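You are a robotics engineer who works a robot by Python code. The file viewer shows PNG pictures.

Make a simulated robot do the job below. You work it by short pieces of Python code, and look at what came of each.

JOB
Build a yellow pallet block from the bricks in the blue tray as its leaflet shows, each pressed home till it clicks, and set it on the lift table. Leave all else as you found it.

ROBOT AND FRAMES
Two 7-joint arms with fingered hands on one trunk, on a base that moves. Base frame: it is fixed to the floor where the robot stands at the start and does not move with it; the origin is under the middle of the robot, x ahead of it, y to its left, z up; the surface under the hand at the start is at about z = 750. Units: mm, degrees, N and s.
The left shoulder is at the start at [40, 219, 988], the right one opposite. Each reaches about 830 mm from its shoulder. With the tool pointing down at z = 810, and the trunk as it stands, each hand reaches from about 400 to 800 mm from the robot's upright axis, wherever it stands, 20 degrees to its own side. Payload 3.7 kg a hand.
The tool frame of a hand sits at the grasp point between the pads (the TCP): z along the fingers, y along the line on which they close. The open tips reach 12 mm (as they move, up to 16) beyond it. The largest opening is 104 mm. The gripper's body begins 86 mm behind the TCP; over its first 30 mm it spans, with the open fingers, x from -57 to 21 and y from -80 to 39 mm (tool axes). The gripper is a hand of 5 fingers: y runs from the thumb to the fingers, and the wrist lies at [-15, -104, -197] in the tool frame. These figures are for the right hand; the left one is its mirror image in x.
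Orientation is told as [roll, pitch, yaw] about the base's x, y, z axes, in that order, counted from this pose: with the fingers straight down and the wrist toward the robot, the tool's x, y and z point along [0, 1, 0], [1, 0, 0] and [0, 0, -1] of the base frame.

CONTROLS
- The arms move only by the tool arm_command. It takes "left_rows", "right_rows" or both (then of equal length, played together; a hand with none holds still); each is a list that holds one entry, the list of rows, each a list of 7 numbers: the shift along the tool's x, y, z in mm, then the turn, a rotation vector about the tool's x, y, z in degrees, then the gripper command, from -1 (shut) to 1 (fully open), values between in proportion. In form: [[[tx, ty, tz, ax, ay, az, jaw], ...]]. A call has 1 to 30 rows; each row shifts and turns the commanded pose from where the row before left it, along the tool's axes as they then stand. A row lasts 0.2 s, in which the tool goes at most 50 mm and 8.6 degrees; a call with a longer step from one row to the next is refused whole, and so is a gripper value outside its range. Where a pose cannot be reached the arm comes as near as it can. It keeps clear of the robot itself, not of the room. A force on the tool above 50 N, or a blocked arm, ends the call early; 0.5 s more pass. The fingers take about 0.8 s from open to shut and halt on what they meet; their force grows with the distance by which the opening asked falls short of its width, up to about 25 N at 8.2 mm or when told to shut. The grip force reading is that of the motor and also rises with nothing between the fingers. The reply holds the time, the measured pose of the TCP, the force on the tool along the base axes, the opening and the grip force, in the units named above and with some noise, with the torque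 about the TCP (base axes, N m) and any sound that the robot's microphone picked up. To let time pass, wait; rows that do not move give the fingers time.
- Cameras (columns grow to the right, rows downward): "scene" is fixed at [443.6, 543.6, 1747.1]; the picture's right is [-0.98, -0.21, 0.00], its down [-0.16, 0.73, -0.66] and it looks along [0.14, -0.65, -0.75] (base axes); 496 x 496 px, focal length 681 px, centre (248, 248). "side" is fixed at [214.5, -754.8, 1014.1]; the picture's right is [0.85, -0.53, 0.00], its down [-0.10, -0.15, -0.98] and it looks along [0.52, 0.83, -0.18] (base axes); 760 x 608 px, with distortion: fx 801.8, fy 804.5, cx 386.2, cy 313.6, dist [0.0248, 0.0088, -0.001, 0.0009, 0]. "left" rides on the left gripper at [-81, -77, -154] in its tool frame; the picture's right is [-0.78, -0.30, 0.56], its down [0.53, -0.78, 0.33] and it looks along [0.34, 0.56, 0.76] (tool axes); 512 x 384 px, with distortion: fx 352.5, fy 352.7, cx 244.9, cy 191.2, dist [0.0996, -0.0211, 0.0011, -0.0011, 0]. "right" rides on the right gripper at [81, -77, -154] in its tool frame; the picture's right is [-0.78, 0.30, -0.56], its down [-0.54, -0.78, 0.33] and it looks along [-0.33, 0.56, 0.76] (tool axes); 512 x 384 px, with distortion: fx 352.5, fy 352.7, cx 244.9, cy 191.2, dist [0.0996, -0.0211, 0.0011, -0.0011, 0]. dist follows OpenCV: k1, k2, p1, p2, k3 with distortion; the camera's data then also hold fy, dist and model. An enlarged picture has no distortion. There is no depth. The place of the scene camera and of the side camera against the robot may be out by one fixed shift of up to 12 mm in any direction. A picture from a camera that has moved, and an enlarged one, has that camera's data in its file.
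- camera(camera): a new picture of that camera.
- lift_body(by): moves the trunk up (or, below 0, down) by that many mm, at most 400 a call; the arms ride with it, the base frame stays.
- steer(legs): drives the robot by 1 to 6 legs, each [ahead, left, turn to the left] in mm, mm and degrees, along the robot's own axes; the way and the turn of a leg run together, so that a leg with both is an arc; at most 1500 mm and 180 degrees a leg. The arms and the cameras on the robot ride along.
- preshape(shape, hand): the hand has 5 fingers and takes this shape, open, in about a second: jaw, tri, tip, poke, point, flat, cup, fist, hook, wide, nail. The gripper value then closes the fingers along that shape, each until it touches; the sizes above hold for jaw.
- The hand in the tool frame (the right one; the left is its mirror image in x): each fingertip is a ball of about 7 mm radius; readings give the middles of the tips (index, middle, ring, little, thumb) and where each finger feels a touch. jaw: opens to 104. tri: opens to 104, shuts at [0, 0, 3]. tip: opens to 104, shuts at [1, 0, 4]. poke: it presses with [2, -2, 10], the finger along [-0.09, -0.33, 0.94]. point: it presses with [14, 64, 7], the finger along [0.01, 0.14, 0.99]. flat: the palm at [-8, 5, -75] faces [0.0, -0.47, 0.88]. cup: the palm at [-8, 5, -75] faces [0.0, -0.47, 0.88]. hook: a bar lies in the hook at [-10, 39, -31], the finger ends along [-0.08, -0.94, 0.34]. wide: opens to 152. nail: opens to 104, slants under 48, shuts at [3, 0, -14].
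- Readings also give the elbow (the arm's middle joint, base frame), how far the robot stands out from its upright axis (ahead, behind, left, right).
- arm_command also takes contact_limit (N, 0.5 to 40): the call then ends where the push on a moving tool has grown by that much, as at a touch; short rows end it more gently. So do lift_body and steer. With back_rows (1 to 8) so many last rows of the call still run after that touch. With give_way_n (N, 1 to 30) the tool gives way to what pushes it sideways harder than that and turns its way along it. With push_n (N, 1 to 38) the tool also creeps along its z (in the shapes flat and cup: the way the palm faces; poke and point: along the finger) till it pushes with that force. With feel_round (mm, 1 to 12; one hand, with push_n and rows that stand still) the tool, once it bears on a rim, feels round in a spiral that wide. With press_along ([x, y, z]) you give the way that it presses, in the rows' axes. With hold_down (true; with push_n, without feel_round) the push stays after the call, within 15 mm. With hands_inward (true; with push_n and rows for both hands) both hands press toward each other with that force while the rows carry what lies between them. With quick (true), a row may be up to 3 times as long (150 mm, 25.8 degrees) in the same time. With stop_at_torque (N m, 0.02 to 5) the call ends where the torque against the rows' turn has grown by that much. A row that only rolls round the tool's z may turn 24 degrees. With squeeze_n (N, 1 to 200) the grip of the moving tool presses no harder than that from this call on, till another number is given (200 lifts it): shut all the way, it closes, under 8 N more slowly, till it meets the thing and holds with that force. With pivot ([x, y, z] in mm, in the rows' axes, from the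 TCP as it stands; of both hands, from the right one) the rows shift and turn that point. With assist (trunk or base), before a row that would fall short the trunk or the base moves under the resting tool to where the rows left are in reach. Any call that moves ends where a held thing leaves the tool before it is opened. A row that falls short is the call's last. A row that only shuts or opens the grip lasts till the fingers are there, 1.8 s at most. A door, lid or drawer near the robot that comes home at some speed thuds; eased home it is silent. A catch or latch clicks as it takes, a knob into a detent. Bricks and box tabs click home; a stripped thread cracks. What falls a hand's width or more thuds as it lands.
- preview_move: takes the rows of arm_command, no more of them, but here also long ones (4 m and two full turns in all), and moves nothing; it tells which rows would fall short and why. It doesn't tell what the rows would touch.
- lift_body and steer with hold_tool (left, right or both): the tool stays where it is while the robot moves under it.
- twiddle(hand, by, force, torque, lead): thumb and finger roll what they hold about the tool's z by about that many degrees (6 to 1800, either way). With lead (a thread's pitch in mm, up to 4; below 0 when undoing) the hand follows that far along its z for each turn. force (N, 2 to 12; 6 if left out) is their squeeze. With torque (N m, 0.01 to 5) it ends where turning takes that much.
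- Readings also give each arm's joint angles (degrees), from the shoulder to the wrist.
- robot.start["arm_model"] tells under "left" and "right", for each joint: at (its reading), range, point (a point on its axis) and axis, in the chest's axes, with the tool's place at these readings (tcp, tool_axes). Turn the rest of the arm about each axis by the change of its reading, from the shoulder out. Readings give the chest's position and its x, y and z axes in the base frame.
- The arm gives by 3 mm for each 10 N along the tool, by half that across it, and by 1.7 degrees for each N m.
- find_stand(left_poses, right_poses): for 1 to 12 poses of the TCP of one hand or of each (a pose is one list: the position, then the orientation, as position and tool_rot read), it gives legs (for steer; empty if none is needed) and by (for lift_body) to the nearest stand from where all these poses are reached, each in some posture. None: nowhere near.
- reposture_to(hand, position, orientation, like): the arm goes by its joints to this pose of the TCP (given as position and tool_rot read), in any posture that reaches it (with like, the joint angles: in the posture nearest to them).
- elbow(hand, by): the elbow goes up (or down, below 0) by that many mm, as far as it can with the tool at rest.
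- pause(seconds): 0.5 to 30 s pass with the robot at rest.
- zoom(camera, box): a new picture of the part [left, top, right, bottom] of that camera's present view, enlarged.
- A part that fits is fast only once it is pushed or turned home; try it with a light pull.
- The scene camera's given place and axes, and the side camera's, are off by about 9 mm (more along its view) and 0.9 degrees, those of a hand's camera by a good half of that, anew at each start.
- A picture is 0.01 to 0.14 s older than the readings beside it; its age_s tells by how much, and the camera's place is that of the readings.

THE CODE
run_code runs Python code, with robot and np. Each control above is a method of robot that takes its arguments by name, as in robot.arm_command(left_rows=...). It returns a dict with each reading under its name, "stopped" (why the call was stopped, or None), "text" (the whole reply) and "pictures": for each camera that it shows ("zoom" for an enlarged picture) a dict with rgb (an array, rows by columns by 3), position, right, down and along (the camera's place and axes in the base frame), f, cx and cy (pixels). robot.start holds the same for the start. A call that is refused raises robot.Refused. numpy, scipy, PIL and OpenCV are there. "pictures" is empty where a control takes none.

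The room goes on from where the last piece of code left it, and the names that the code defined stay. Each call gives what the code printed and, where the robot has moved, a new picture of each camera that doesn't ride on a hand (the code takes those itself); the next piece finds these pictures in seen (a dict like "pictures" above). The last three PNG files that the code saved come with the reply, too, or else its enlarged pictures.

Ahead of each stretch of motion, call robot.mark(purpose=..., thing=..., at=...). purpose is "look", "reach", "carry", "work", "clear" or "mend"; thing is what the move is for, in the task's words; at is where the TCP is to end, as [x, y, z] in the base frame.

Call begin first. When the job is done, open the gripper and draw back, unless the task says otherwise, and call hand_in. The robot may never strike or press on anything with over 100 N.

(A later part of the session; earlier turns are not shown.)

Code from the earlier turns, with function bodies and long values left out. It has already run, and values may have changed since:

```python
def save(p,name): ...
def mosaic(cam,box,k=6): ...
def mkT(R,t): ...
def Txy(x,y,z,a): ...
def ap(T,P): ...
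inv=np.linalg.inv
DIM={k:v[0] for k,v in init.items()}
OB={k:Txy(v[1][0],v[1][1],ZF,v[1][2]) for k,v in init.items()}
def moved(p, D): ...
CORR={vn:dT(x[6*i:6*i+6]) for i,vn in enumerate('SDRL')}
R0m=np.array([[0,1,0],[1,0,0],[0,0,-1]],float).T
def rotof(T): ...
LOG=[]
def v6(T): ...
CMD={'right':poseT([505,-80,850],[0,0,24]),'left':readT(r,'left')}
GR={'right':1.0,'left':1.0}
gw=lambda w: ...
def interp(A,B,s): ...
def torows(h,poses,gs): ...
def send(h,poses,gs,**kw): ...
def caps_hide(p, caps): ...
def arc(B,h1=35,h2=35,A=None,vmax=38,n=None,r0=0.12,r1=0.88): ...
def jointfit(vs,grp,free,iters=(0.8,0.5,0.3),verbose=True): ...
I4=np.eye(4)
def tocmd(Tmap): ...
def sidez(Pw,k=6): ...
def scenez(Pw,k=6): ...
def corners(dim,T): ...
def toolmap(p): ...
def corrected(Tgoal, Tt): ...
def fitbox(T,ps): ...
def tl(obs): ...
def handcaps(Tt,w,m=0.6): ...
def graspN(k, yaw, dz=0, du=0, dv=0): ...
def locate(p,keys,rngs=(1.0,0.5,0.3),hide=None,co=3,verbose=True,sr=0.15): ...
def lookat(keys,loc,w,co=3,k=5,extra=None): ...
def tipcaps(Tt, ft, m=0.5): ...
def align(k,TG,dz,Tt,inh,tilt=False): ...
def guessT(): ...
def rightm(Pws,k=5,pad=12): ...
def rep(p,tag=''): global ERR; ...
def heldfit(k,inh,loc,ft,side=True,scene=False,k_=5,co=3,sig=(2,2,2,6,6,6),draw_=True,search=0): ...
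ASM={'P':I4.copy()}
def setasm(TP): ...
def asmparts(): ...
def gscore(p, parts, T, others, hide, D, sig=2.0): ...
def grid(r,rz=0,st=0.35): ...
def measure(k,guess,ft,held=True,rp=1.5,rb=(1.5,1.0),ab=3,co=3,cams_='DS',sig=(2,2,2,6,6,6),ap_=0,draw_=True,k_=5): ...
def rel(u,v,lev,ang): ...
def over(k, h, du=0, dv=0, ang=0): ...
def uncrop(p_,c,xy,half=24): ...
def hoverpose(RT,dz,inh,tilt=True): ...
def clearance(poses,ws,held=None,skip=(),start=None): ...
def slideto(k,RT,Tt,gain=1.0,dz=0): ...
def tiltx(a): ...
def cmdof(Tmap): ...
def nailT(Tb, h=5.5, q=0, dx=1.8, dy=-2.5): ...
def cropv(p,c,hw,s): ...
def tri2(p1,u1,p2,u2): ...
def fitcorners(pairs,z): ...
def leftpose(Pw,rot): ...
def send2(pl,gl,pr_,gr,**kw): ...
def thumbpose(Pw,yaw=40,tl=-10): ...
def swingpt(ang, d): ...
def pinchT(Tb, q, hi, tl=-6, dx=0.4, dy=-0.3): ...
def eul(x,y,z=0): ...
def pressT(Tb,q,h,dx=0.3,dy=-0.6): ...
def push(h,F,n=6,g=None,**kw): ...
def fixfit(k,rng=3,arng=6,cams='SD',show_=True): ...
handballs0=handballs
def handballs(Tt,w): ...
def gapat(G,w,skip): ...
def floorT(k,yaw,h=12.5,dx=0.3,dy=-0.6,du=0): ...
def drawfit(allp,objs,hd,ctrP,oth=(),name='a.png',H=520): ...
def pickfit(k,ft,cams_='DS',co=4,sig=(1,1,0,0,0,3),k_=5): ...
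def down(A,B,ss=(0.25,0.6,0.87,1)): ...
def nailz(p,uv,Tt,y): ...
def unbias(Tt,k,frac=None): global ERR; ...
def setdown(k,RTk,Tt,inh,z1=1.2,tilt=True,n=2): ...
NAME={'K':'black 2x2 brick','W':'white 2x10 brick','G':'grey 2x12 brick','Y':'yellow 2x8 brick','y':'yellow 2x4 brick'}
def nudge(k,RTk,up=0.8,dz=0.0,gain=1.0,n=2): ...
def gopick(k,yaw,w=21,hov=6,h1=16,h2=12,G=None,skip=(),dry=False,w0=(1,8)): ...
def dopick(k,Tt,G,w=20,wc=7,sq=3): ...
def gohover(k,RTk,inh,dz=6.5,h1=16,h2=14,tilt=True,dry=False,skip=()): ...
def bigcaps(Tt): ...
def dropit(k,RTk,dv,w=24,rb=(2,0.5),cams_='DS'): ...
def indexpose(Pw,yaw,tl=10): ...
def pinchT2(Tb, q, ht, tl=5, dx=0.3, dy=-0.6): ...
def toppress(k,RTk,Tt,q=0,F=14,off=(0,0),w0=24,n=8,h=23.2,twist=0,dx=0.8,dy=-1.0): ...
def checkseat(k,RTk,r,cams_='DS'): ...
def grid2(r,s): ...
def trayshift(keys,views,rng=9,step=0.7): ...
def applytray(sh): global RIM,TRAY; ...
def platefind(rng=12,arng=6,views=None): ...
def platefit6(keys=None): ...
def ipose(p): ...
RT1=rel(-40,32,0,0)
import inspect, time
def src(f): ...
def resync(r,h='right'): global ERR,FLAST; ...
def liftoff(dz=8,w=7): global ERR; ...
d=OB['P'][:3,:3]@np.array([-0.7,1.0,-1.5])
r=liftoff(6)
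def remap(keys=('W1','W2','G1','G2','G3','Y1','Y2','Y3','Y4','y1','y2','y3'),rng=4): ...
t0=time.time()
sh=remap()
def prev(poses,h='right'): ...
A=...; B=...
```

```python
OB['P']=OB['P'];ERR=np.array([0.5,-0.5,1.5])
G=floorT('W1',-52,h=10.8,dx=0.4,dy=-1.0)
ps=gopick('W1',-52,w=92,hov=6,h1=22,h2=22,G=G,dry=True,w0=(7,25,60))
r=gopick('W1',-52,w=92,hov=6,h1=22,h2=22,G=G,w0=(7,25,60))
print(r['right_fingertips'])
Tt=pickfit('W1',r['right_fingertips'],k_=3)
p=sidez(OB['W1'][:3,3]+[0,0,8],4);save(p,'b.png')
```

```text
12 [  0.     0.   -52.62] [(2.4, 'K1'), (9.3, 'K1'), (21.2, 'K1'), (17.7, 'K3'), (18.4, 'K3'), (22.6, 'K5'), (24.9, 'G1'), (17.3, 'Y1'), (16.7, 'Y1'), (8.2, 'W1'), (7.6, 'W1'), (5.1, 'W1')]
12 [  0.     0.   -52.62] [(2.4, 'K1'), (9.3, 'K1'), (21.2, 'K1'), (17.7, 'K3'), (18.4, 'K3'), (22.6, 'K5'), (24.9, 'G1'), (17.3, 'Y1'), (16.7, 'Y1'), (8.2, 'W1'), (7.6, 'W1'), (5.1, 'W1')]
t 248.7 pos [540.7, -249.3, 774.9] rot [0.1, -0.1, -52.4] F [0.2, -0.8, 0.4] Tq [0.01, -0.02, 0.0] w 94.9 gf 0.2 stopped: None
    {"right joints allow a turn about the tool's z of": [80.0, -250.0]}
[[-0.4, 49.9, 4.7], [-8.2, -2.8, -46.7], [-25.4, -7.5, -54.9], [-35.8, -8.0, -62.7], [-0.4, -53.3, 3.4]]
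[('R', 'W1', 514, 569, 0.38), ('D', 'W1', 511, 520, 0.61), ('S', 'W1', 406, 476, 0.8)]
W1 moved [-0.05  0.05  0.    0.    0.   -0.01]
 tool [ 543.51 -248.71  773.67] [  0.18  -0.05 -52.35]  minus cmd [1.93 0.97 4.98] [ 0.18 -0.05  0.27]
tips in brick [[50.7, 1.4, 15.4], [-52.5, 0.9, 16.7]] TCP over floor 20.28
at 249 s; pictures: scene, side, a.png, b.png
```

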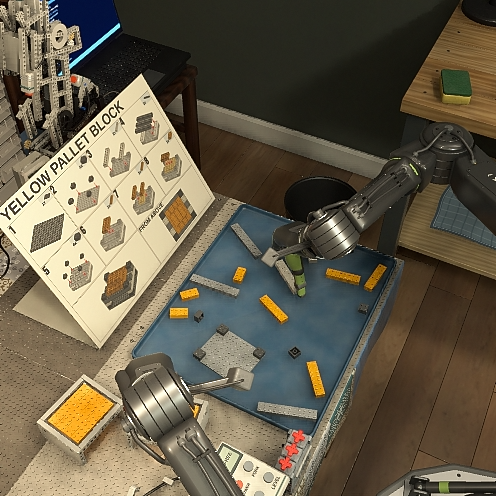

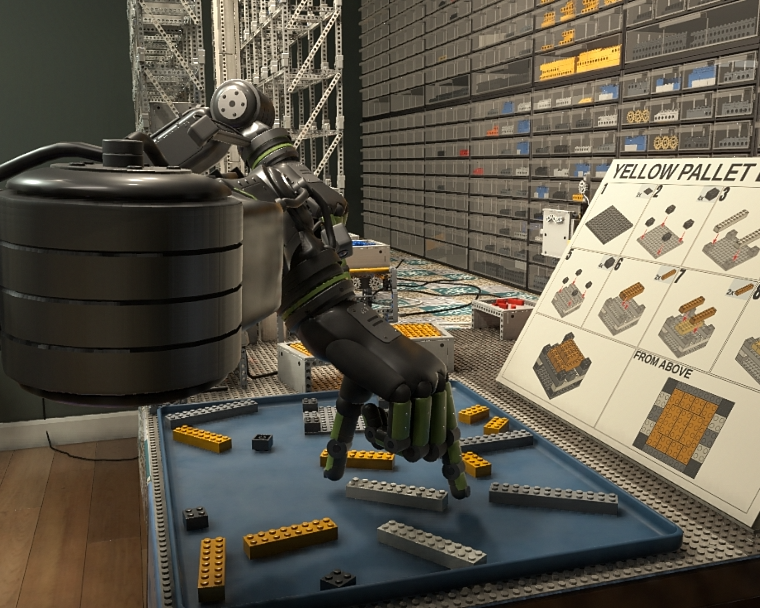

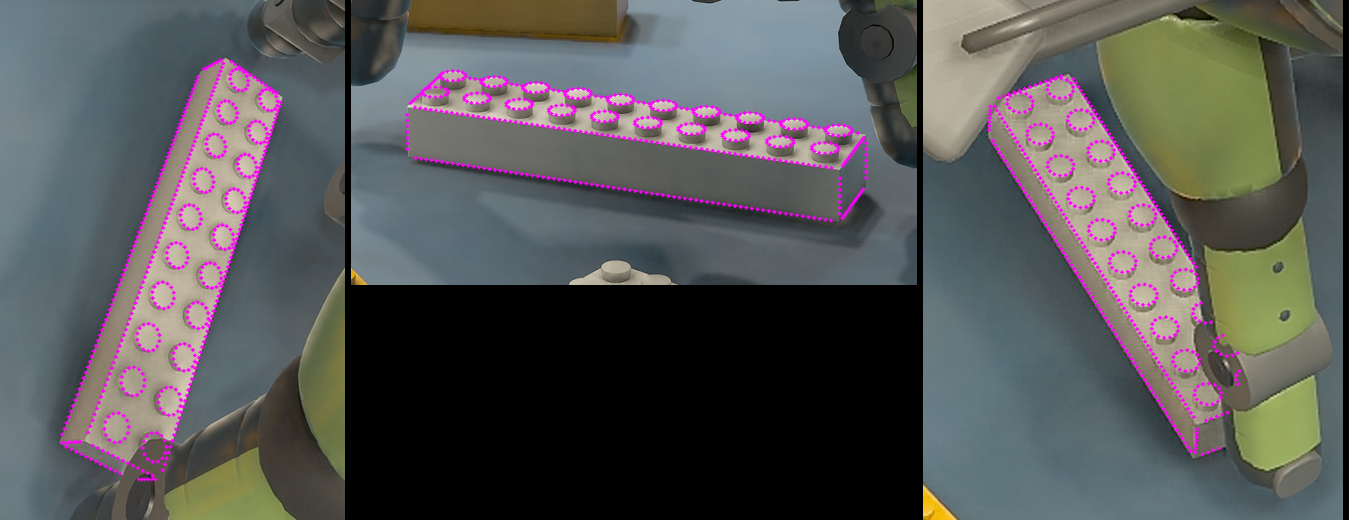

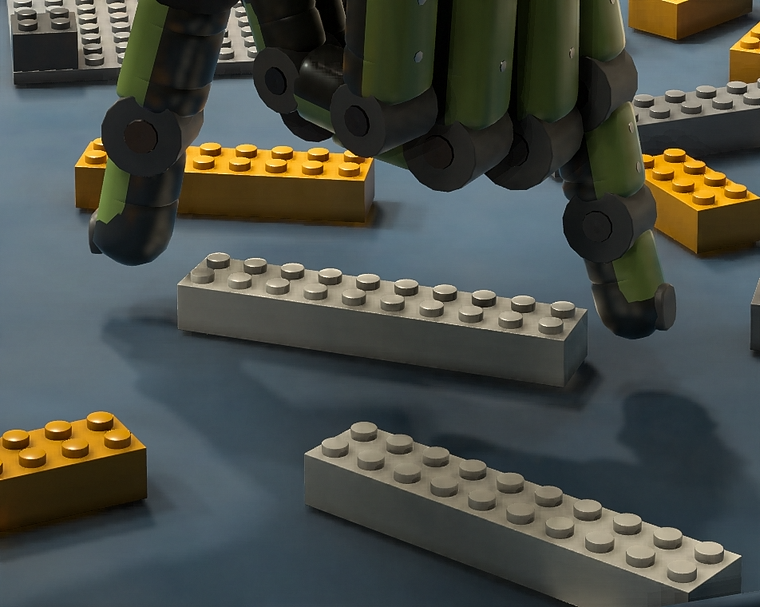

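```python
Tt=unbias(Tt,'W1')
G=floorT('W1',-52,h=11.5,dx=0.1,dy=-1.3)
r=dopick('W1',Tt,G,w=90,wc=66,sq=3)
inh0=inv(guessT())@OB['W1']
A=CMD['right'];B=Txy(0,0,4,0)@A
robot.mark(purpose='carry',thing=NAME['W'],at=(OB['P']@rel(40,0,1,90))[:3,3].tolist())
r=send('right',[Txy(0,0,1.5,0)@A,B,B],GR['right']);print(r['right_fingertips'])
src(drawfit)
def heldfit(k,inh,ft,cams_='DS',k_=3,rb=(2.5,1.0),ab=2):
    # brick in the hand, away from the assembly: hand camera + fixed cameras
    Tt=guessT();Tb=Tt@inh;P=corners(DIM[k],Tb);pr=rightm(P,k_,14);hd=caps_hide(pr,tipcaps(Tt,ft));D=grid(*rb);best=None
    for da in np.linspace(-ab,ab,5):
        T2=Tb@Txy(0,0,0,da);sc=gscore(pr,[(DIM[k],I4)],T2,[],hd,D)[0]
        if best is None or sc.max()>best[0]:best=(sc.max(),Txy(*D[sc.argmax()],0)@T2)
    ps_,G,Dv,Ms=jointfit([dict(p=pr,hide=hd,sig=[0]*6,tag='R',piv=I4,skip=[])],{k:([(DIM[k],I4)],best[1])},{k:(2,2,2,8,8,6)},iters=(1.5,1.0,0.6,0.4,0.3))
    OB[k]=G[k];inh=inv(Tt)@G[k]
    print('in hand',v6(inh@mkT(R0m,[0,0,0])),' tips in brick',ap(inv(inh),np.array(ft)[[0,4]]).round(1).tolist())
    drawfit([pr,sidez(Tb[:3,3],4)],[(DIM[k],OB[k])],hd,P,[]);return Tt,inh
Tt,inh=heldfit('W1',inh0,r['right_fingertips'])
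```

```text
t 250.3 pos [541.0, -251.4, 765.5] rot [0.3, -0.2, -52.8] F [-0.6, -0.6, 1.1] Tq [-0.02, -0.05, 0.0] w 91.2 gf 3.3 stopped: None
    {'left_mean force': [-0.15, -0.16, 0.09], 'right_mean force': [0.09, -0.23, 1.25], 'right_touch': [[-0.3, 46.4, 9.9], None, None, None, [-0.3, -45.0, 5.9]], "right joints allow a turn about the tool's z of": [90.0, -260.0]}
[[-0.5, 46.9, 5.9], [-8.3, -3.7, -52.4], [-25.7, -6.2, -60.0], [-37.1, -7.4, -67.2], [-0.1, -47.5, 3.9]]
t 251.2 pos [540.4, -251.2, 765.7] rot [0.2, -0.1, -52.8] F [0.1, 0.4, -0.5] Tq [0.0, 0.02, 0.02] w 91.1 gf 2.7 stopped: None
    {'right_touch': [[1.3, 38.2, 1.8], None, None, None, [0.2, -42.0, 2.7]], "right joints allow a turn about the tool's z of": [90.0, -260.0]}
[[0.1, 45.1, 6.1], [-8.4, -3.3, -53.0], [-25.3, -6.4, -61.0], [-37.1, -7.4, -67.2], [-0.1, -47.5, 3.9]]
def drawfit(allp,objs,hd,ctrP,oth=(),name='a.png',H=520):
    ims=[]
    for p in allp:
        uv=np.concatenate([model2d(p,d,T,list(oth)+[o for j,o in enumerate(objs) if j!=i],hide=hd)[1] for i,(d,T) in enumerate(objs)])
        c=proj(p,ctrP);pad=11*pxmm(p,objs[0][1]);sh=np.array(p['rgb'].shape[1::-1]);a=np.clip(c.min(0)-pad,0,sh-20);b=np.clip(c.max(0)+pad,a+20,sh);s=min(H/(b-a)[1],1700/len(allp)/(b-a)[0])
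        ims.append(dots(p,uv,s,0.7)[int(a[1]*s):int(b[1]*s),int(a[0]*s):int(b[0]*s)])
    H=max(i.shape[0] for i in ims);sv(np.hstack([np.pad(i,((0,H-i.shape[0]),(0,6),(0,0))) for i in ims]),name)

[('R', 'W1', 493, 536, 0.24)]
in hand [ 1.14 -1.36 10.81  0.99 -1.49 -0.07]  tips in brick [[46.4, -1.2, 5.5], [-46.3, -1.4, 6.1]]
at 251 s; pictures: scene, side, a.png
```

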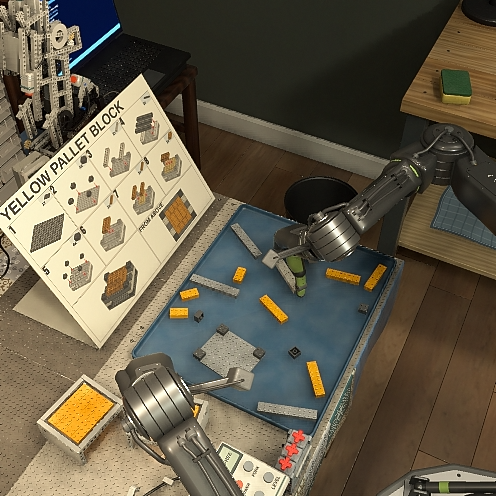

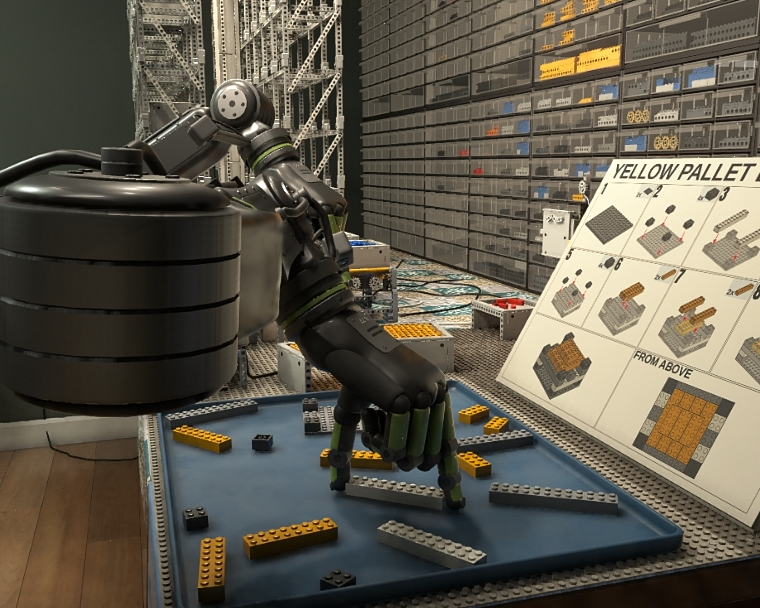

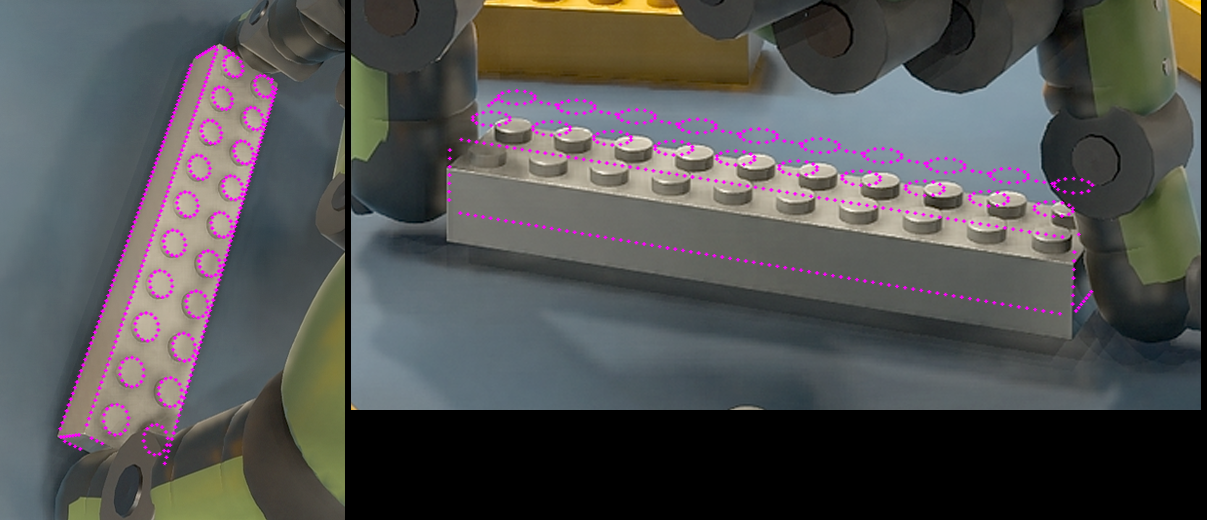

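```python
for r_ in LOG[-8:]: print(r_['time_s'],r_['chest position'],r_['right_position'],r_['right_joint angles'],r_['trunk travel left (down, up)'],r_['right_elbow'])
print(CMD['right'][:3,3],ERR)
print(robot.start['arm_model']['right'])
```

```text
235.3 [65.6, 49.5, 994.9] [588.1, -15.0, 779.0] [78.4, 20.6, -78.8, 99.5, 43.0, -104.0, 94.4] [-233.0, 239.0] [401.9, -265.2, 938.9]
241.7 [65.6, 49.4, 994.9] [591.9, -16.1, 782.9] [78.7, 20.8, -78.6, 99.1, 43.2, -103.9, 93.9] [-233.0, 239.0] [403.3, -262.8, 939.5]
242.3 [65.6, 49.5, 994.9] [591.7, -14.8, 779.9] [78.6, 20.5, -78.7, 98.9, 43.0, -103.8, 94.0] [-233.0, 239.0] [402.5, -261.9, 939.3]
244.0 [63.6, 50.2, 995.4] [592.9, -13.9, 773.9] [77.4, 20.5, -79.0, 98.6, 41.5, -102.7, 94.3] [-233.0, 239.0] [401.8, -262.9, 933.5]
245.2 [65.2, 50.8, 994.6] [591.0, -16.0, 781.3] [78.2, 20.5, -78.1, 99.0, 42.7, -104.2, 93.7] [-233.0, 239.0] [401.7, -261.7, 938.3]
248.7 [64.6, 48.8, 985.9] [540.7, -249.3, 774.9] [84.4, 55.2, -85.8, 115.4, 51.7, -104.0, 107.6] [-225.0, 246.0] [298.5, -418.0, 964.8]
250.3 [64.5, 48.7, 985.9] [541.0, -251.4, 765.5] [83.3, 55.5, -86.1, 115.5, 50.8, -103.4, 108.5] [-225.0, 246.0] [299.5, -421.0, 967.3]
251.2 [64.5, 48.7, 985.9] [540.4, -251.2, 765.7] [83.5, 55.5, -85.9, 115.5, 51.1, -103.6, 108.3] [-225.0, 246.0] [299.5, -421.0, 967.3]
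[ 540.55 -251.29  763.67] [1.96 1.12 5.22]
{'at': [-10.69, 126.36, 9.26, 125.84, 85.39, -41.0, 56.78], 'range': [[-66.0, 170.0], [-23.0, 147.0], [-147.0, 147.0], [2.0, 144.0], [-164.0, 164.0], [-115.0, 115.0], [-172.0, 172.0]], 'point': [[38.9, -149.7, 0.8], [38.9, -218.3, 0.8], [49.3, -294.8, 56.3], [93.5, -471.6, 184.8], [176.4, -432.2, 157.4], [324.1, -323.0, 80.6], [357.2, -323.0, 36.7]], 'axis': [[0.0, -1.0, 0.0009], [-0.9829, 0.0002, 0.1844], [0.1093, -0.8048, 0.5834], [-0.0116, 0.5858, 0.8103], [0.7417, 0.5486, -0.3859], [0.6675, -0.5475, 0.5047], [0.6028, -0.0006, -0.7979]], 'slides': [False, False, False, False, False, False, False], 'tcp': [428.7, -308.1, -116.5], 'tool_axes': [[0.0, 1.0, -0.0008], [1.0, 0.0, 0.0012], [0.0012, -0.0008, -1.0]]}
at 251 s; pictures: none, as the robot has not moved
```

```python
ERR=np.array([2.2,0.9,1.3]);WH=78
RW1=rel(40,0,1,90)
print(v6(hoverpose(RW1,6,inh)),rotof(hoverpose(RW1,6,inh)))
ps=gohover('W1',RW1,inh,dz=6,h1=30,h2=22,dry=True,skip=())
print([np.round(p_[:3,3]).tolist() for p_ in ps])
prev(ps)
```

```text
[ 645.55  -73.31  781.6   -38.5  -174.6    -2.02] [ 1.44 -1.01 65.12]
22 [ 1.44 -1.01 65.12] [(20.5, 'G2'), (20.1, 'G2'), (18.6, 'G2'), (18.7, 'G2'), (21.9, 'G2'), (23.1, 'y3'), (20.0, 'y3'), (18.9, 'Y1'), (19.2, 'y3'), (20.2, 'G1'), (21.7, 'G1'), (22.5, 'Y1'), (23.1, 'Y1'), (21.8, 'K3'), (21.6, 'K3'), (21.1, 'K3'), (19.7, 'K2'), (17.6, 'K2'), (15.4, 'K2'), (13.3, 'K2'), (9.9, 'K2'), (4.3, 'K2')]
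[[541.0, -251.0, 765.0], [541.0, -250.0, 773.0], [544.0, -246.0, 778.0], [547.0, -241.0, 782.0], [551.0, -234.0, 785.0], [556.0, -225.0, 788.0], [562.0, -215.0, 791.0], [569.0, -203.0, 794.0], [575.0, -192.0, 796.0], [583.0, -180.0, 797.0], [590.0, -167.0, 798.0], [598.0, -154.0, 799.0], [605.0, -142.0, 800.0], [612.0, -130.0, 800.0], [619.0, -118.0, 799.0], [625.0, -107.0, 798.0], [631.0, -97.0, 797.0], [636.0, -89.0, 796.0], [640.0, -82.0, 793.0], [643.0, -77.0, 791.0], [645.0, -74.0, 787.0], [646.0, -73.0, 782.0]]
every row is in reach
right fingertips at the last pose, as now bent (base frame): [[664.0, -32.0, 780.0], [651.0, -82.0, 838.0], [666.0, -91.0, 845.0], [676.0, -98.0, 850.0], [625.0, -117.0, 780.0]]
at 251 s; pictures: scene, side
```

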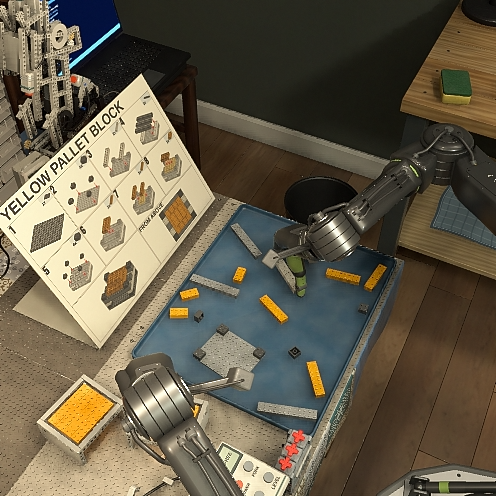

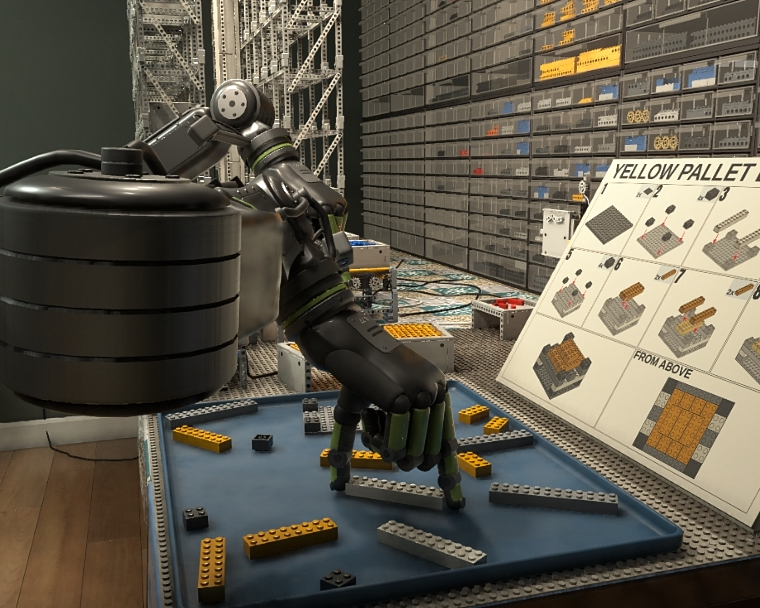

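```python
r=gohover('W1',RW1,inh,dz=6,h1=30,h2=22)
Tt,inh=measure('W1',inh,r['right_fingertips'],cams_='DS',k_=3,rb=(2.5,1.0),ab=1.5,co=4)
print(v6(inv(OB['P']@RW1)@OB['W1']))
```

```text
22 [ 1.44 -1.01 65.12] [(20.5, 'G2'), (20.1, 'G2'), (18.6, 'G2'), (18.7, 'G2'), (21.9, 'G2'), (23.1, 'y3'), (20.0, 'y3'), (18.9, 'Y1'), (19.2, 'y3'), (20.2, 'G1'), (21.7, 'G1'), (22.5, 'Y1'), (23.1, 'Y1'), (21.8, 'K3'), (21.6, 'K3'), (21.1, 'K3'), (19.7, 'K2'), (17.6, 'K2'), (15.4, 'K2'), (13.3, 'K2'), (9.9, 'K2'), (4.3, 'K2')]
t 256.4 pos [646.7, -73.5, 786.8] rot [1.2, -0.9, 65.4] F [-0.2, -1.4, 0.1] Tq [-0.01, -0.01, 0.02] w 92.8 gf 2.9 stopped: None
    {'right_touch': [[1.3, 39.1, 1.4], None, None, None, [0.4, -40.6, 2.6]], "right joints allow a turn about the tool's z of": [180.0, -50.0]}
[[0.8, 47.2, 5.9], [-8.4, -3.3, -53.0], [-25.3, -6.4, -61.0], [-37.1, -7.4, -67.2], [-0.1, -47.5, 3.9]]
plate moved [-0.26 -0.27  0.2 ]
 tool [646.73 -73.6  786.1 ] [ 1.33 -0.97 65.35]  minus cmd [ 1.18 -0.29  4.5 ] [-0.11  0.04  0.23]
[('R', 'W1', 500, 543, 0.28), ('D', 'W1', 261, 276, 0.27), ('S', 'W1', 424, 525, 0.27)]
in hand [ 0.9  -0.91 12.    0.45 -1.32 -0.29]  tips in brick [[48.1, -0.5, 6.5], [-46.7, -0.9, 7.7]]
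[-0.94 -0.05  7.91  0.01 -0.54  0.25]
at 256 s; pictures: scene, side, a.png
```

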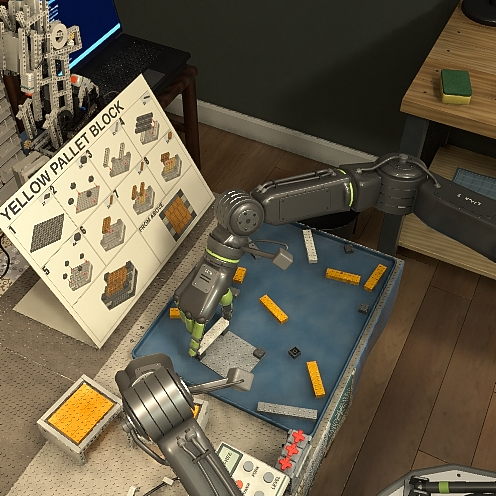

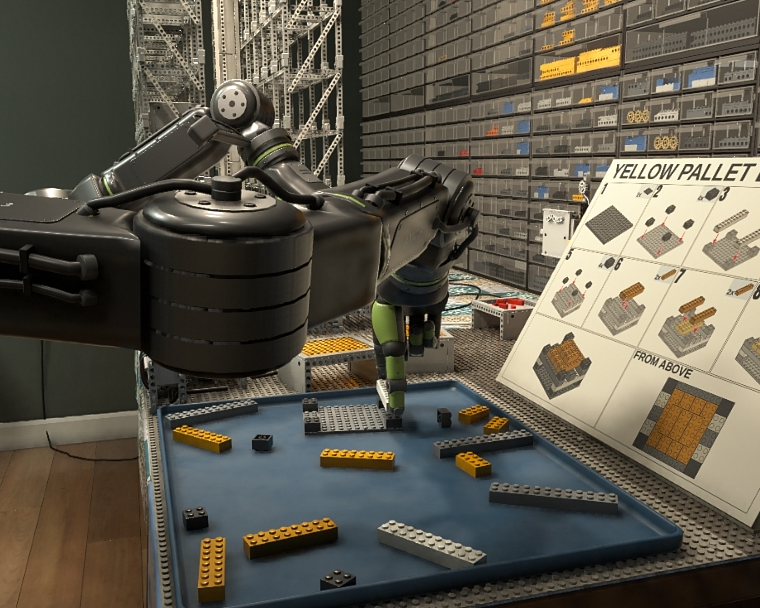

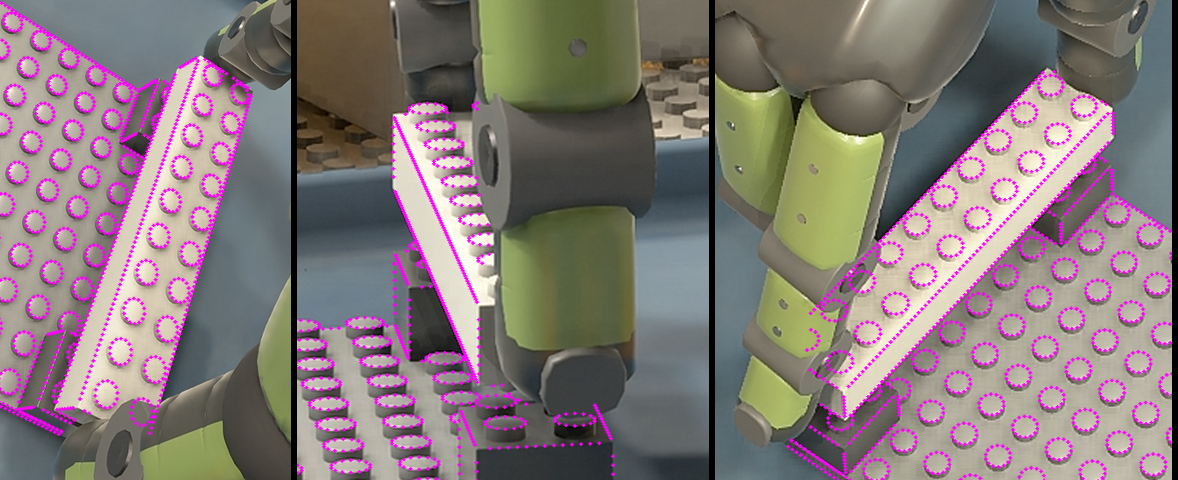

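```python
r=setdown('W1',RW1,Tt,inh,z1=2.6,tilt=True,n=2)
Tt,inh=measure('W1',inh,r['right_fingertips'],cams_='DS',k_=3,rb=(1.5,1.0),ab=1,co=3)
print(v6(inv(OB['P']@RW1)@OB['W1']))
```

```text
t 258.4 pos [646.8, -73.4, 780.4] rot [1.1, -0.6, 65.3] F [0.2, -0.2, -0.3] Tq [-0.02, 0.02, -0.01] w 91.0 gf 3.2 stopped: None
    {'left_mean force': [-0.25, -0.3, 0.07], 'right_mean force': [0.11, -0.19, -0.16], 'right_touch': [[1.1, 38.5, 3.2], None, None, None, [0.5, -40.7, 3.4]], "right joints allow a turn about the tool's z of": [180.0, -50.0]}
plate moved [ 0.02  0.01 -0.  ]
 tool [647.33 -73.73 780.04] [ 1.14 -0.5  65.33]  minus cmd [ 1.39 -1.39  3.76] [-0.29 -0.03  0.46]
[('R', 'W1', 505, 547, 0.29), ('D', 'W1', 268, 294, 0.26), ('S', 'W1', 425, 524, 0.3)]
in hand [ 1.36 -0.76 11.92  0.62 -1.06  0.18]  tips in brick [[46.6, -1.2, 6.6], [-47.8, -1.4, 7.4]]
[-0.76 -0.21  1.96  0.08  0.11 -0.25]
at 258 s; pictures: scene, side, a.png
```

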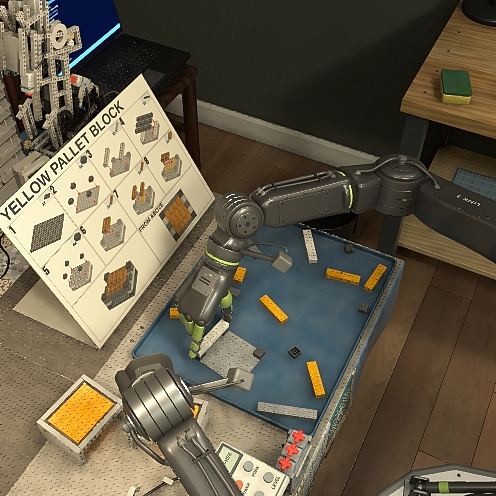

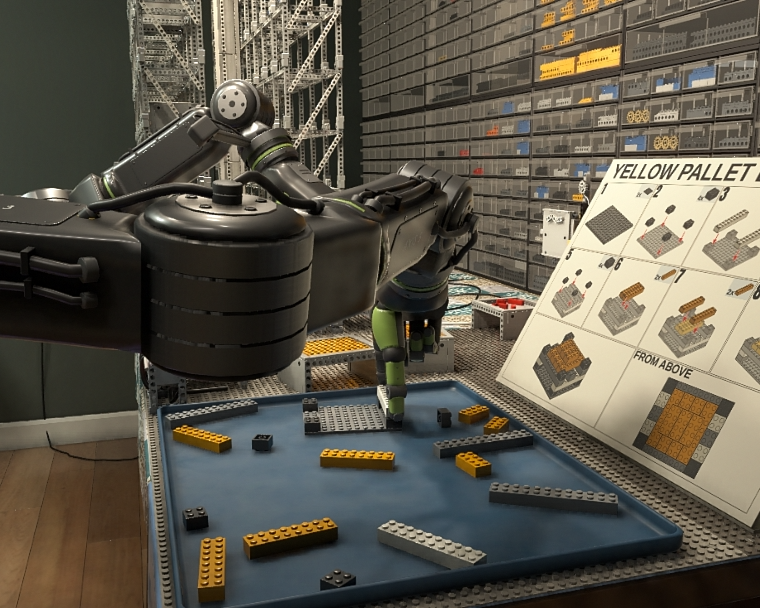

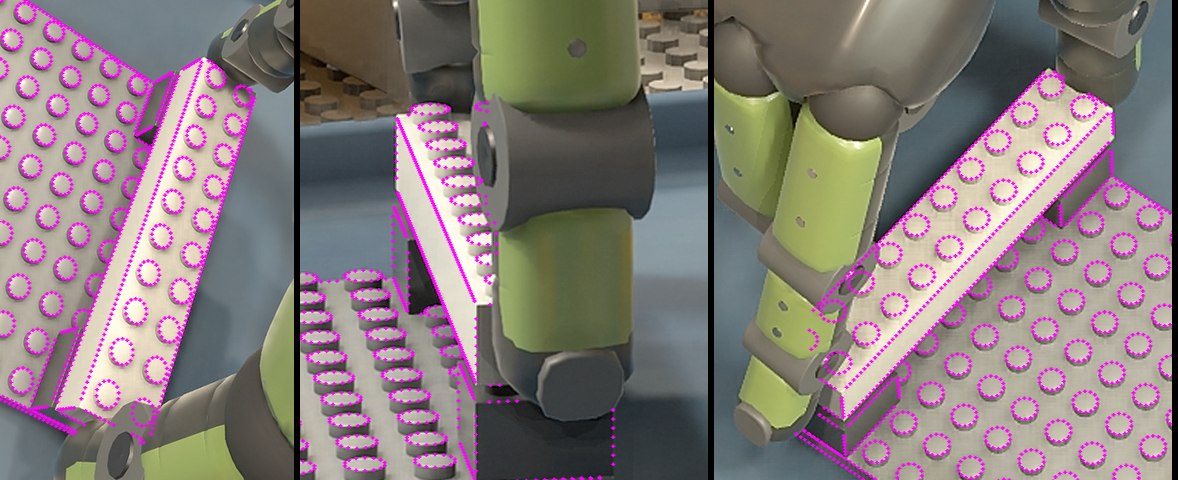

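```python
def shiftin(k,RTk,dv,n=3,da=0):
    TG=OB['P']@RTk;d=TG[:3,:3]@np.array(dv,float);A=CMD['right'];B=Txy(*d,0)@A@Txy(0,0,0,-da)
    robot.mark(purpose='carry',thing=NAME[k[0]],at=B[:3,3].tolist())
    return send('right',[B]*n,GR['right'])
def meas(k,RTk,r,inh,cams_='DS',**kw):
    a=dict(k_=3 if DIM[k][0]>4 else 4,rb=(1.5,1.0),ab=1 if DIM[k][0]>4 else 3,co=3);a.update(kw)
    Tt,inh=measure(k,inh,r['right_fingertips'],cams_=cams_,**a);print('OFFSET',v6(inv(OB['P']@RTk)@OB[k]));return Tt,inh
print(DIM['W1'])
r=shiftin('W1',RW1,[0.9,0.2,-0.3])
Tt,inh=meas('W1',RW1,r,inh)
```

```text
(10, 2, 9.6)
t 259.1 pos [646.0, -71.7, 779.5] rot [1.1, -0.6, 65.3] F [0.3, -0.6, 0.6] Tq [0.06, 0.01, 0.01] w 91.0 gf 2.6 stopped: None
    {'left_mean force': [0.06, 0.04, -0.37], 'right_mean force': [0.46, -0.6, 0.39], 'right_touch': [[0.4, 38.4, 1.4], None, None, None, [1.0, -41.0, 3.2]], "right joints allow a turn about the tool's z of": [180.0, -50.0]}
plate moved [-0.2   0.06 -0.24]
 tool [646.81 -72.66 779.11] [ 1.16 -0.55 65.32]  minus cmd [ 0.68 -1.23  3.13] [-0.27 -0.08  0.46]
[('R', 'W1', 508, 547, 0.27), ('D', 'W1', 263, 282, 0.23), ('S', 'W1', 430, 522, 0.3)]
in hand [ 0.85 -0.89 11.45  0.64 -2.05  0.11]  tips in brick [[46.7, -0.9, 6.1], [-47.7, -0.9, 6.9]]
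OFFSET [-0.02 -0.01  1.51 -0.9   0.07  0.06]
at 259 s; pictures: scene, side, a.png
```

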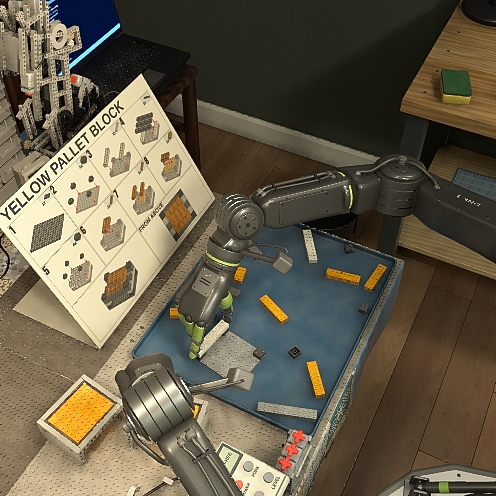

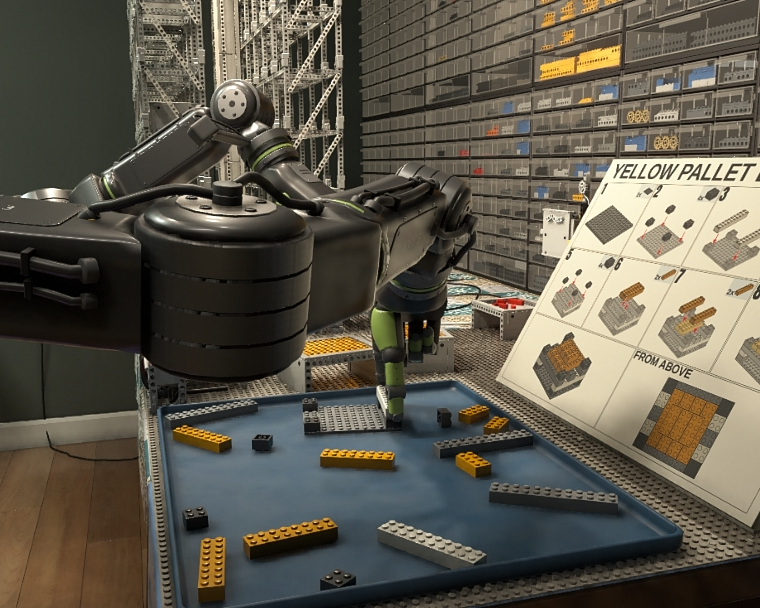

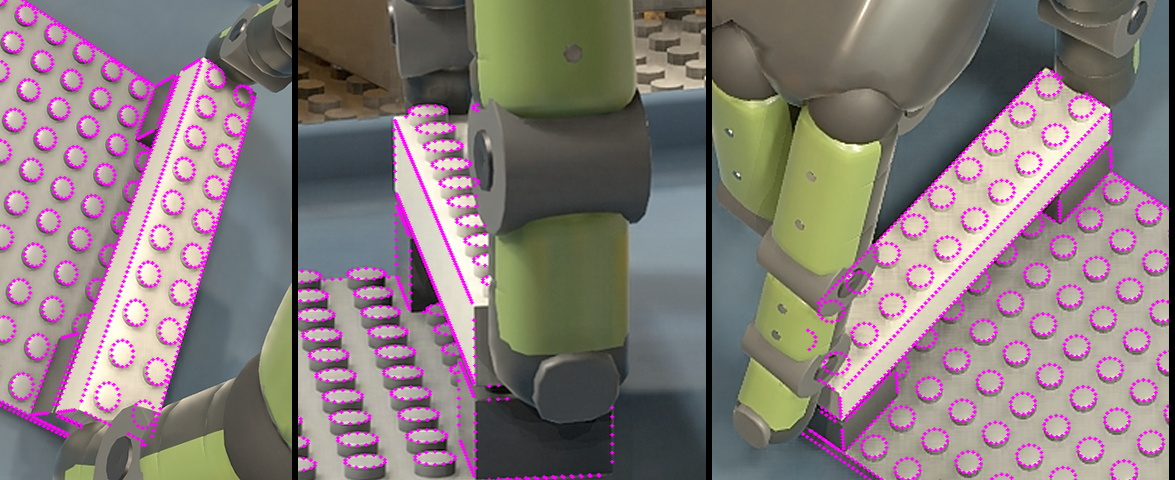

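```python
def press2(k,RTk,Tt,w0,span,F=32,n=8,q=0,h=24.3,off=(0,0),dx=0.5,dy=-0.4,release=True):
    # release, rise, narrow the tips to `span` (centre distance) and press with both
    TG=OB['P']@RTk@Txy(off[0],off[1],0,0);w=span-15.7
    A=CMD['right'];U=corrected(pressT(TG,q,h+1.5,dx=dx,dy=dy),Tt);B=corrected(pressT(TG,q,h,dx=dx,dy=dy),Tt)
    robot.mark(purpose='work',thing=NAME[k[0]],at=B[:3,3].tolist())
    ps=[A]*(1 if release else 0)+[interp(A,U,.3),interp(A,U,.8),U,U,B]
    ws=[w0]*(1 if release else 0)+[w0,w0,w0,w,w]
    r=send('right',ps,[gw(x) for x in ws],squeeze_n=200);print(r['right_fingertips'])
    return r
def pushoff(F,n=8,dz=5):
    global ERR
    r=push('right',F,n=n);print(r['right_fingertips']);resync(r)
    A=CMD['right'];B=Txy(0,0,dz+0.74*FLAST,0)@A
    robot.mark(purpose='clear',thing='pallet block',at=B[:3,3].tolist())
    r2=send('right',[interp(A,B,.6),B,B],GR['right'])
    CMD['right'][:3,3]=r2['right_position'];ERR=np.array([1.0,0.5,0.0]);return r2
r=press2('W1',RW1,Tt,90,64)
Tt,_=measure('W1',RW1@Txy(0,0,1.5,0),r['right_fingertips'],held=False,rp=1.0,rb=(1,0.5),ab=0.5,cams_='DS',k_=3)
print(v6(inv(OB['P']@RW1)@OB['W1']))
```

```text
t 261.2 pos [645.2, -71.4, 791.8] rot [0.3, 0.3, 64.9] F [0.9, 0.1, 0.2] Tq [0.04, 0.01, -0.01] w 84.0 gf 25.2 stopped: None
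    {'right_touch': [[0.7, 39.6, 3.8], None, None, None, [-0.5, -39.2, 3.3]], "right joints allow a turn about the tool's z of": [180.0, -50.0]}
[[0.4, 43.4, 4.6], [-8.1, -3.7, -55.3], [-24.8, -7.6, -62.1], [-36.1, -8.6, -67.2], [-0.1, -44.4, 4.3]]
plate moved [ 1.24 -0.48  0.25]
 tool [643.21 -74.9  789.53] [ 0.39  0.1  64.59]  minus cmd [-2.24 -3.39  2.2 ] [ 0.11  0.01 -0.11]
[('R', 'W1', 174, 515, 0.66), ('D', 'W1', 118, 231, 0.4), ('S', 'W1', 254, 494, 0.47)]
in hand [-1.91  3.32 22.23 -0.95  1.58 -0.64]  tips in brick [[40.4, 2.3, 16.9], [-47.4, 2.8, 18.7]]
[ 0.81  0.7   1.26  1.92 -0.74 -0.19]
at 261 s; pictures: scene, side, a.png
```

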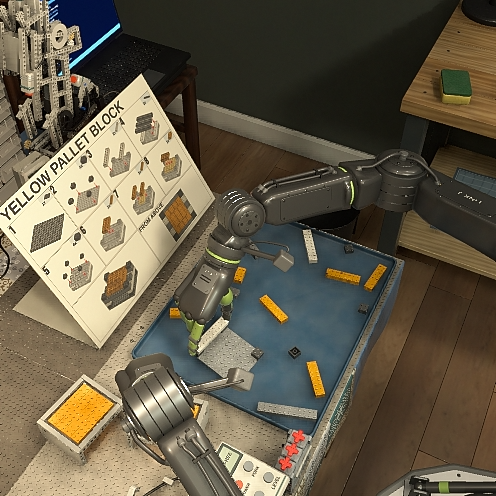

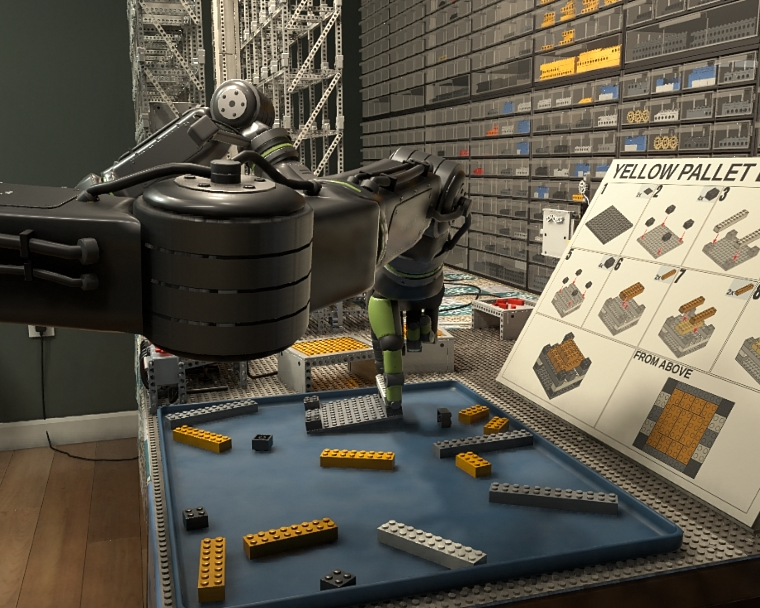

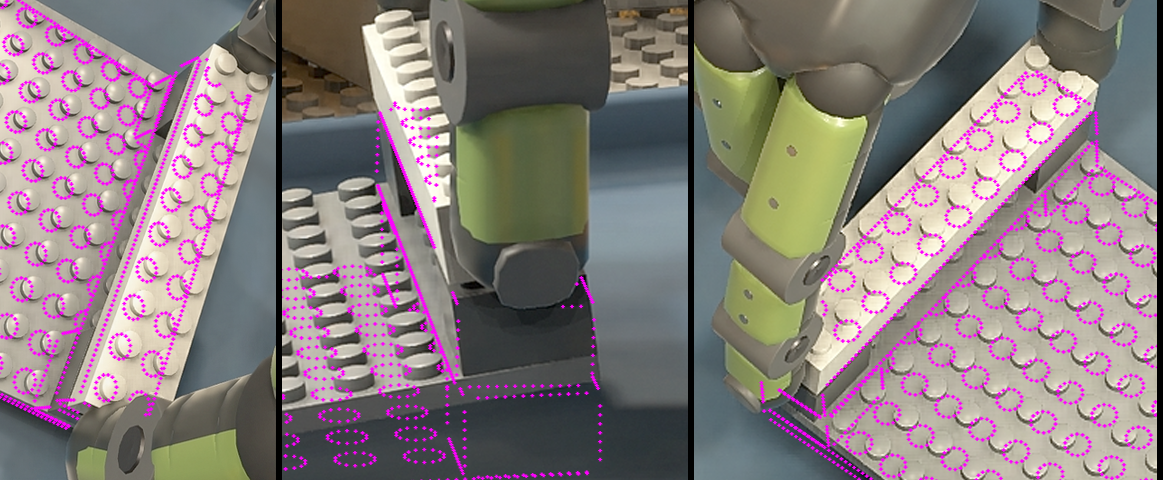

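```python
PLAST=Txy(609.6,-56.7,750.65,-24.85);setasm(PLAST);ERR=np.array([0.7,-1.2,3.1])
A=CMD['right'];B=Txy(0.4,-0.2,-10.5,0)@A
robot.mark(purpose='mend',thing=NAME['W'],at=B[:3,3].tolist())
r=send('right',down(A,B,(0.3,0.7,1)),GR['right'])
robot.mark(purpose='work',thing=NAME['W'],at=(Txy(0,0,-3,0)@B)[:3,3].tolist())
r=push('right',27,n=8);print(r['right_fingertips']);resync(r)
A=CMD['right'];B=Txy(0,0,0.4*FLAST+2,0)@A
robot.mark(purpose='clear',thing=NAME['W'],at=B[:3,3].tolist())
r=send('right',[interp(A,B,.6),B,B],[GR['right'],GR['right'],1.0]);print(r['right_fingertips'])
CMD['right'][:3,3]=r['right_position'];ERR=np.array([0.8,-0.6,-0.5])
Tt,_=measure('W1',RW1@Txy(0,0,0.5,0),r['right_fingertips'],held=False,rp=3.0,ap_=2.1,rb=(1,0.5),ab=0.5,cams_='DS',k_=3)
print(v6(OB['P']),v6(inv(OB['P']@RW1)@OB['W1']))
```

```text
t 262.1 pos [646.0, -72.8, 780.1] rot [0.3, 0.2, 64.9] F [1.4, 0.7, 0.7] Tq [-0.01, 0.01, 0.02] w 83.8 gf 24.8 stopped: None
    {'right_touch': [[-0.7, 39.6, 3.8], None, None, None, [-0.4, -38.3, 4.4]], "right joints allow a turn about the tool's z of": [180.0, -50.0]}
t 264.2 pos [646.8, -70.4, 764.9] rot [-0.3, -0.4, 64.7] F [-1.2, -0.8, 22.6] Tq [-0.23, 0.11, 0.02] w 61.7 gf 25.5 stopped: None
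    {'left_mean force': [-0.07, -0.01, -0.13], 'right_mean force': [-0.45, -1.27, 15.38], 'right_touch': [[0.4, 40.1, 4.5], None, None, None, [-0.7, -41.6, 4.7]], "right joints allow a turn about the tool's z of": [180.0, -50.0], 'heard': 'pop'}
[[-1.2, 39.6, 4.3], [-8.6, -1.8, -58.9], [-24.9, -3.4, -66.0], [-36.9, -6.3, -71.0], [-0.9, -42.6, 3.3]]
t 270.2 pos [647.3, -70.0, 762.4] rot [0.1, -0.5, 64.8] F [2.3, 2.0, 5.9] Tq [0.22, -0.1, -0.02] w 88.1 gf 0.0 stopped: None
    {'right_touch': [[2.4, 55.2, 9.4], None, None, None, [1.5, -55.5, 9.8]], "right joints allow a turn about the tool's z of": [180.0, -50.0], 'heard': 'pop'}
[[-0.3, 51.4, 3.7], [-8.7, -3.4, -48.3], [-25.2, -6.6, -54.9], [-37.3, -7.9, -62.2], [0.5, -55.7, 2.6]]
plate moved [2.14 2.62 0.38]
 tool [647.34 -71.19 762.9 ] [ 0.15 -0.32 64.86]  minus cmd [ 0.04 -1.19  0.5 ] [-0.13 -0.41  0.17]
[('R', 'W1', 503, 559, 0.29), ('D', 'W1', 126, 146, 0.4), ('S', 'W1', 322, 372, 0.61)]
in hand [-1.37 -0.36 -5.67  0.72 -2.18 -0.67]  tips in brick [[51.9, 0.8, -8.7], [-55.2, 2.8, -8.9]]
[612.64 -55.22 750.68  -0.02   0.02 -24.47] [-0.76  0.05  2.48 -2.05  0.39 -0.  ]
at 272 s; pictures: scene, side, a.png
```

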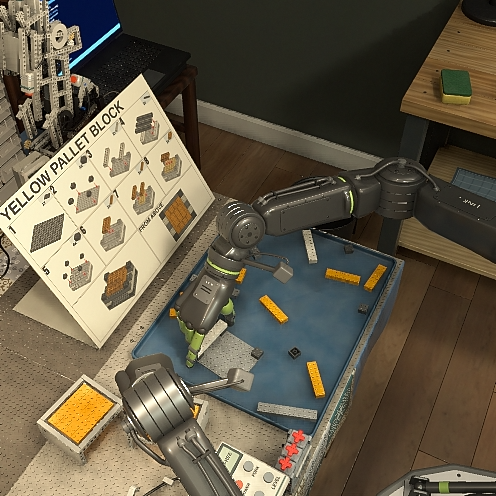

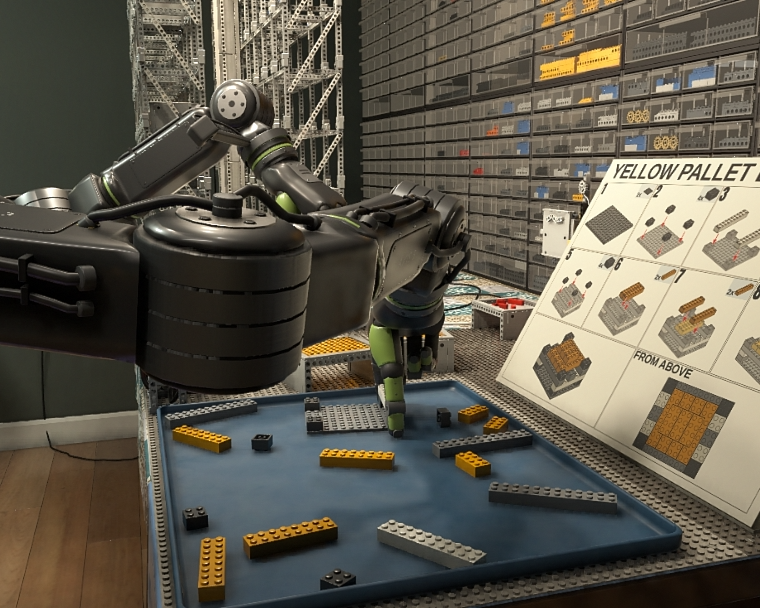

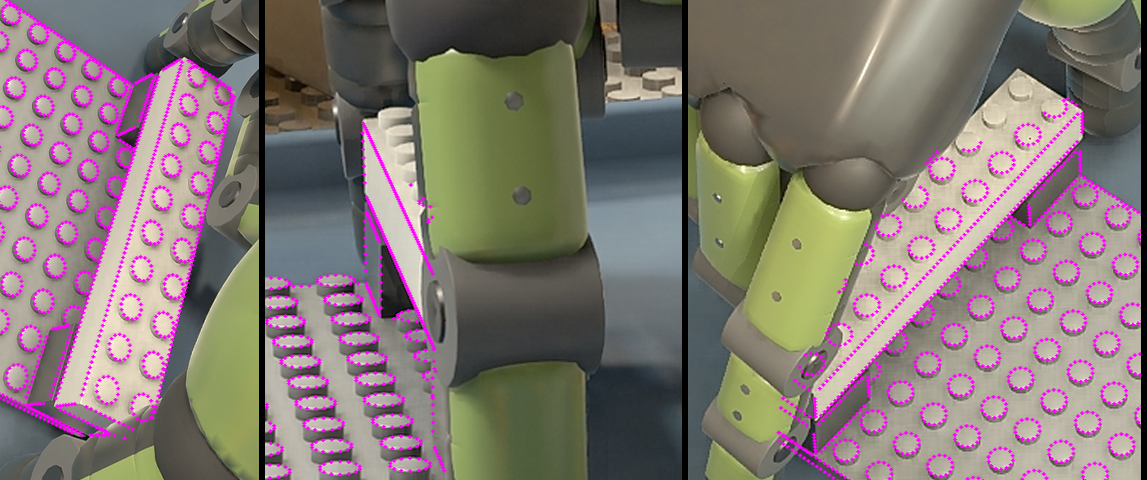

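```python
A=CMD['right'];B=Txy(0,0,38,0)@A
robot.mark(purpose='mend',thing=NAME['W'],at=B[:3,3].tolist())
r=send('right',down(A,B,(0.2,0.6,0.9,1))+[B],1.0);print(r['right_fingertips'])
CMD['right'][:3,3]=r['right_position'];ERR=np.array([0.,-1.,0.])
c=OB['P'][:3,3]
p=sidez(ap(OB['P'],np.array([[35,0,12.]]))[0],6);save(p,'b.png')
p=scenez(ap(OB['P'],np.array([[35,0,12.]]))[0],6);save(p,'c.png')
pr=rightm(corners(DIM['W1'],OB['W1']),4,25);save(pr,'a.png')
```

```text
t 273.3 pos [645.0, -73.3, 796.9] rot [0.3, 0.2, 64.9] F [0.6, 0.3, 0.4] Tq [0.04, 0.03, 0.0] w 97.3 gf 0.1 stopped: None
    {"right joints allow a turn about the tool's z of": [180.0, -50.0]}
[[0.0, 57.6, 1.9], [-8.7, -3.4, -48.3], [-25.2, -6.6, -54.9], [-37.3, -7.9, -62.2], [-0.6, -60.0, 1.9]]
at 275 s; pictures: scene, side, b.png, c.png, a.png
```

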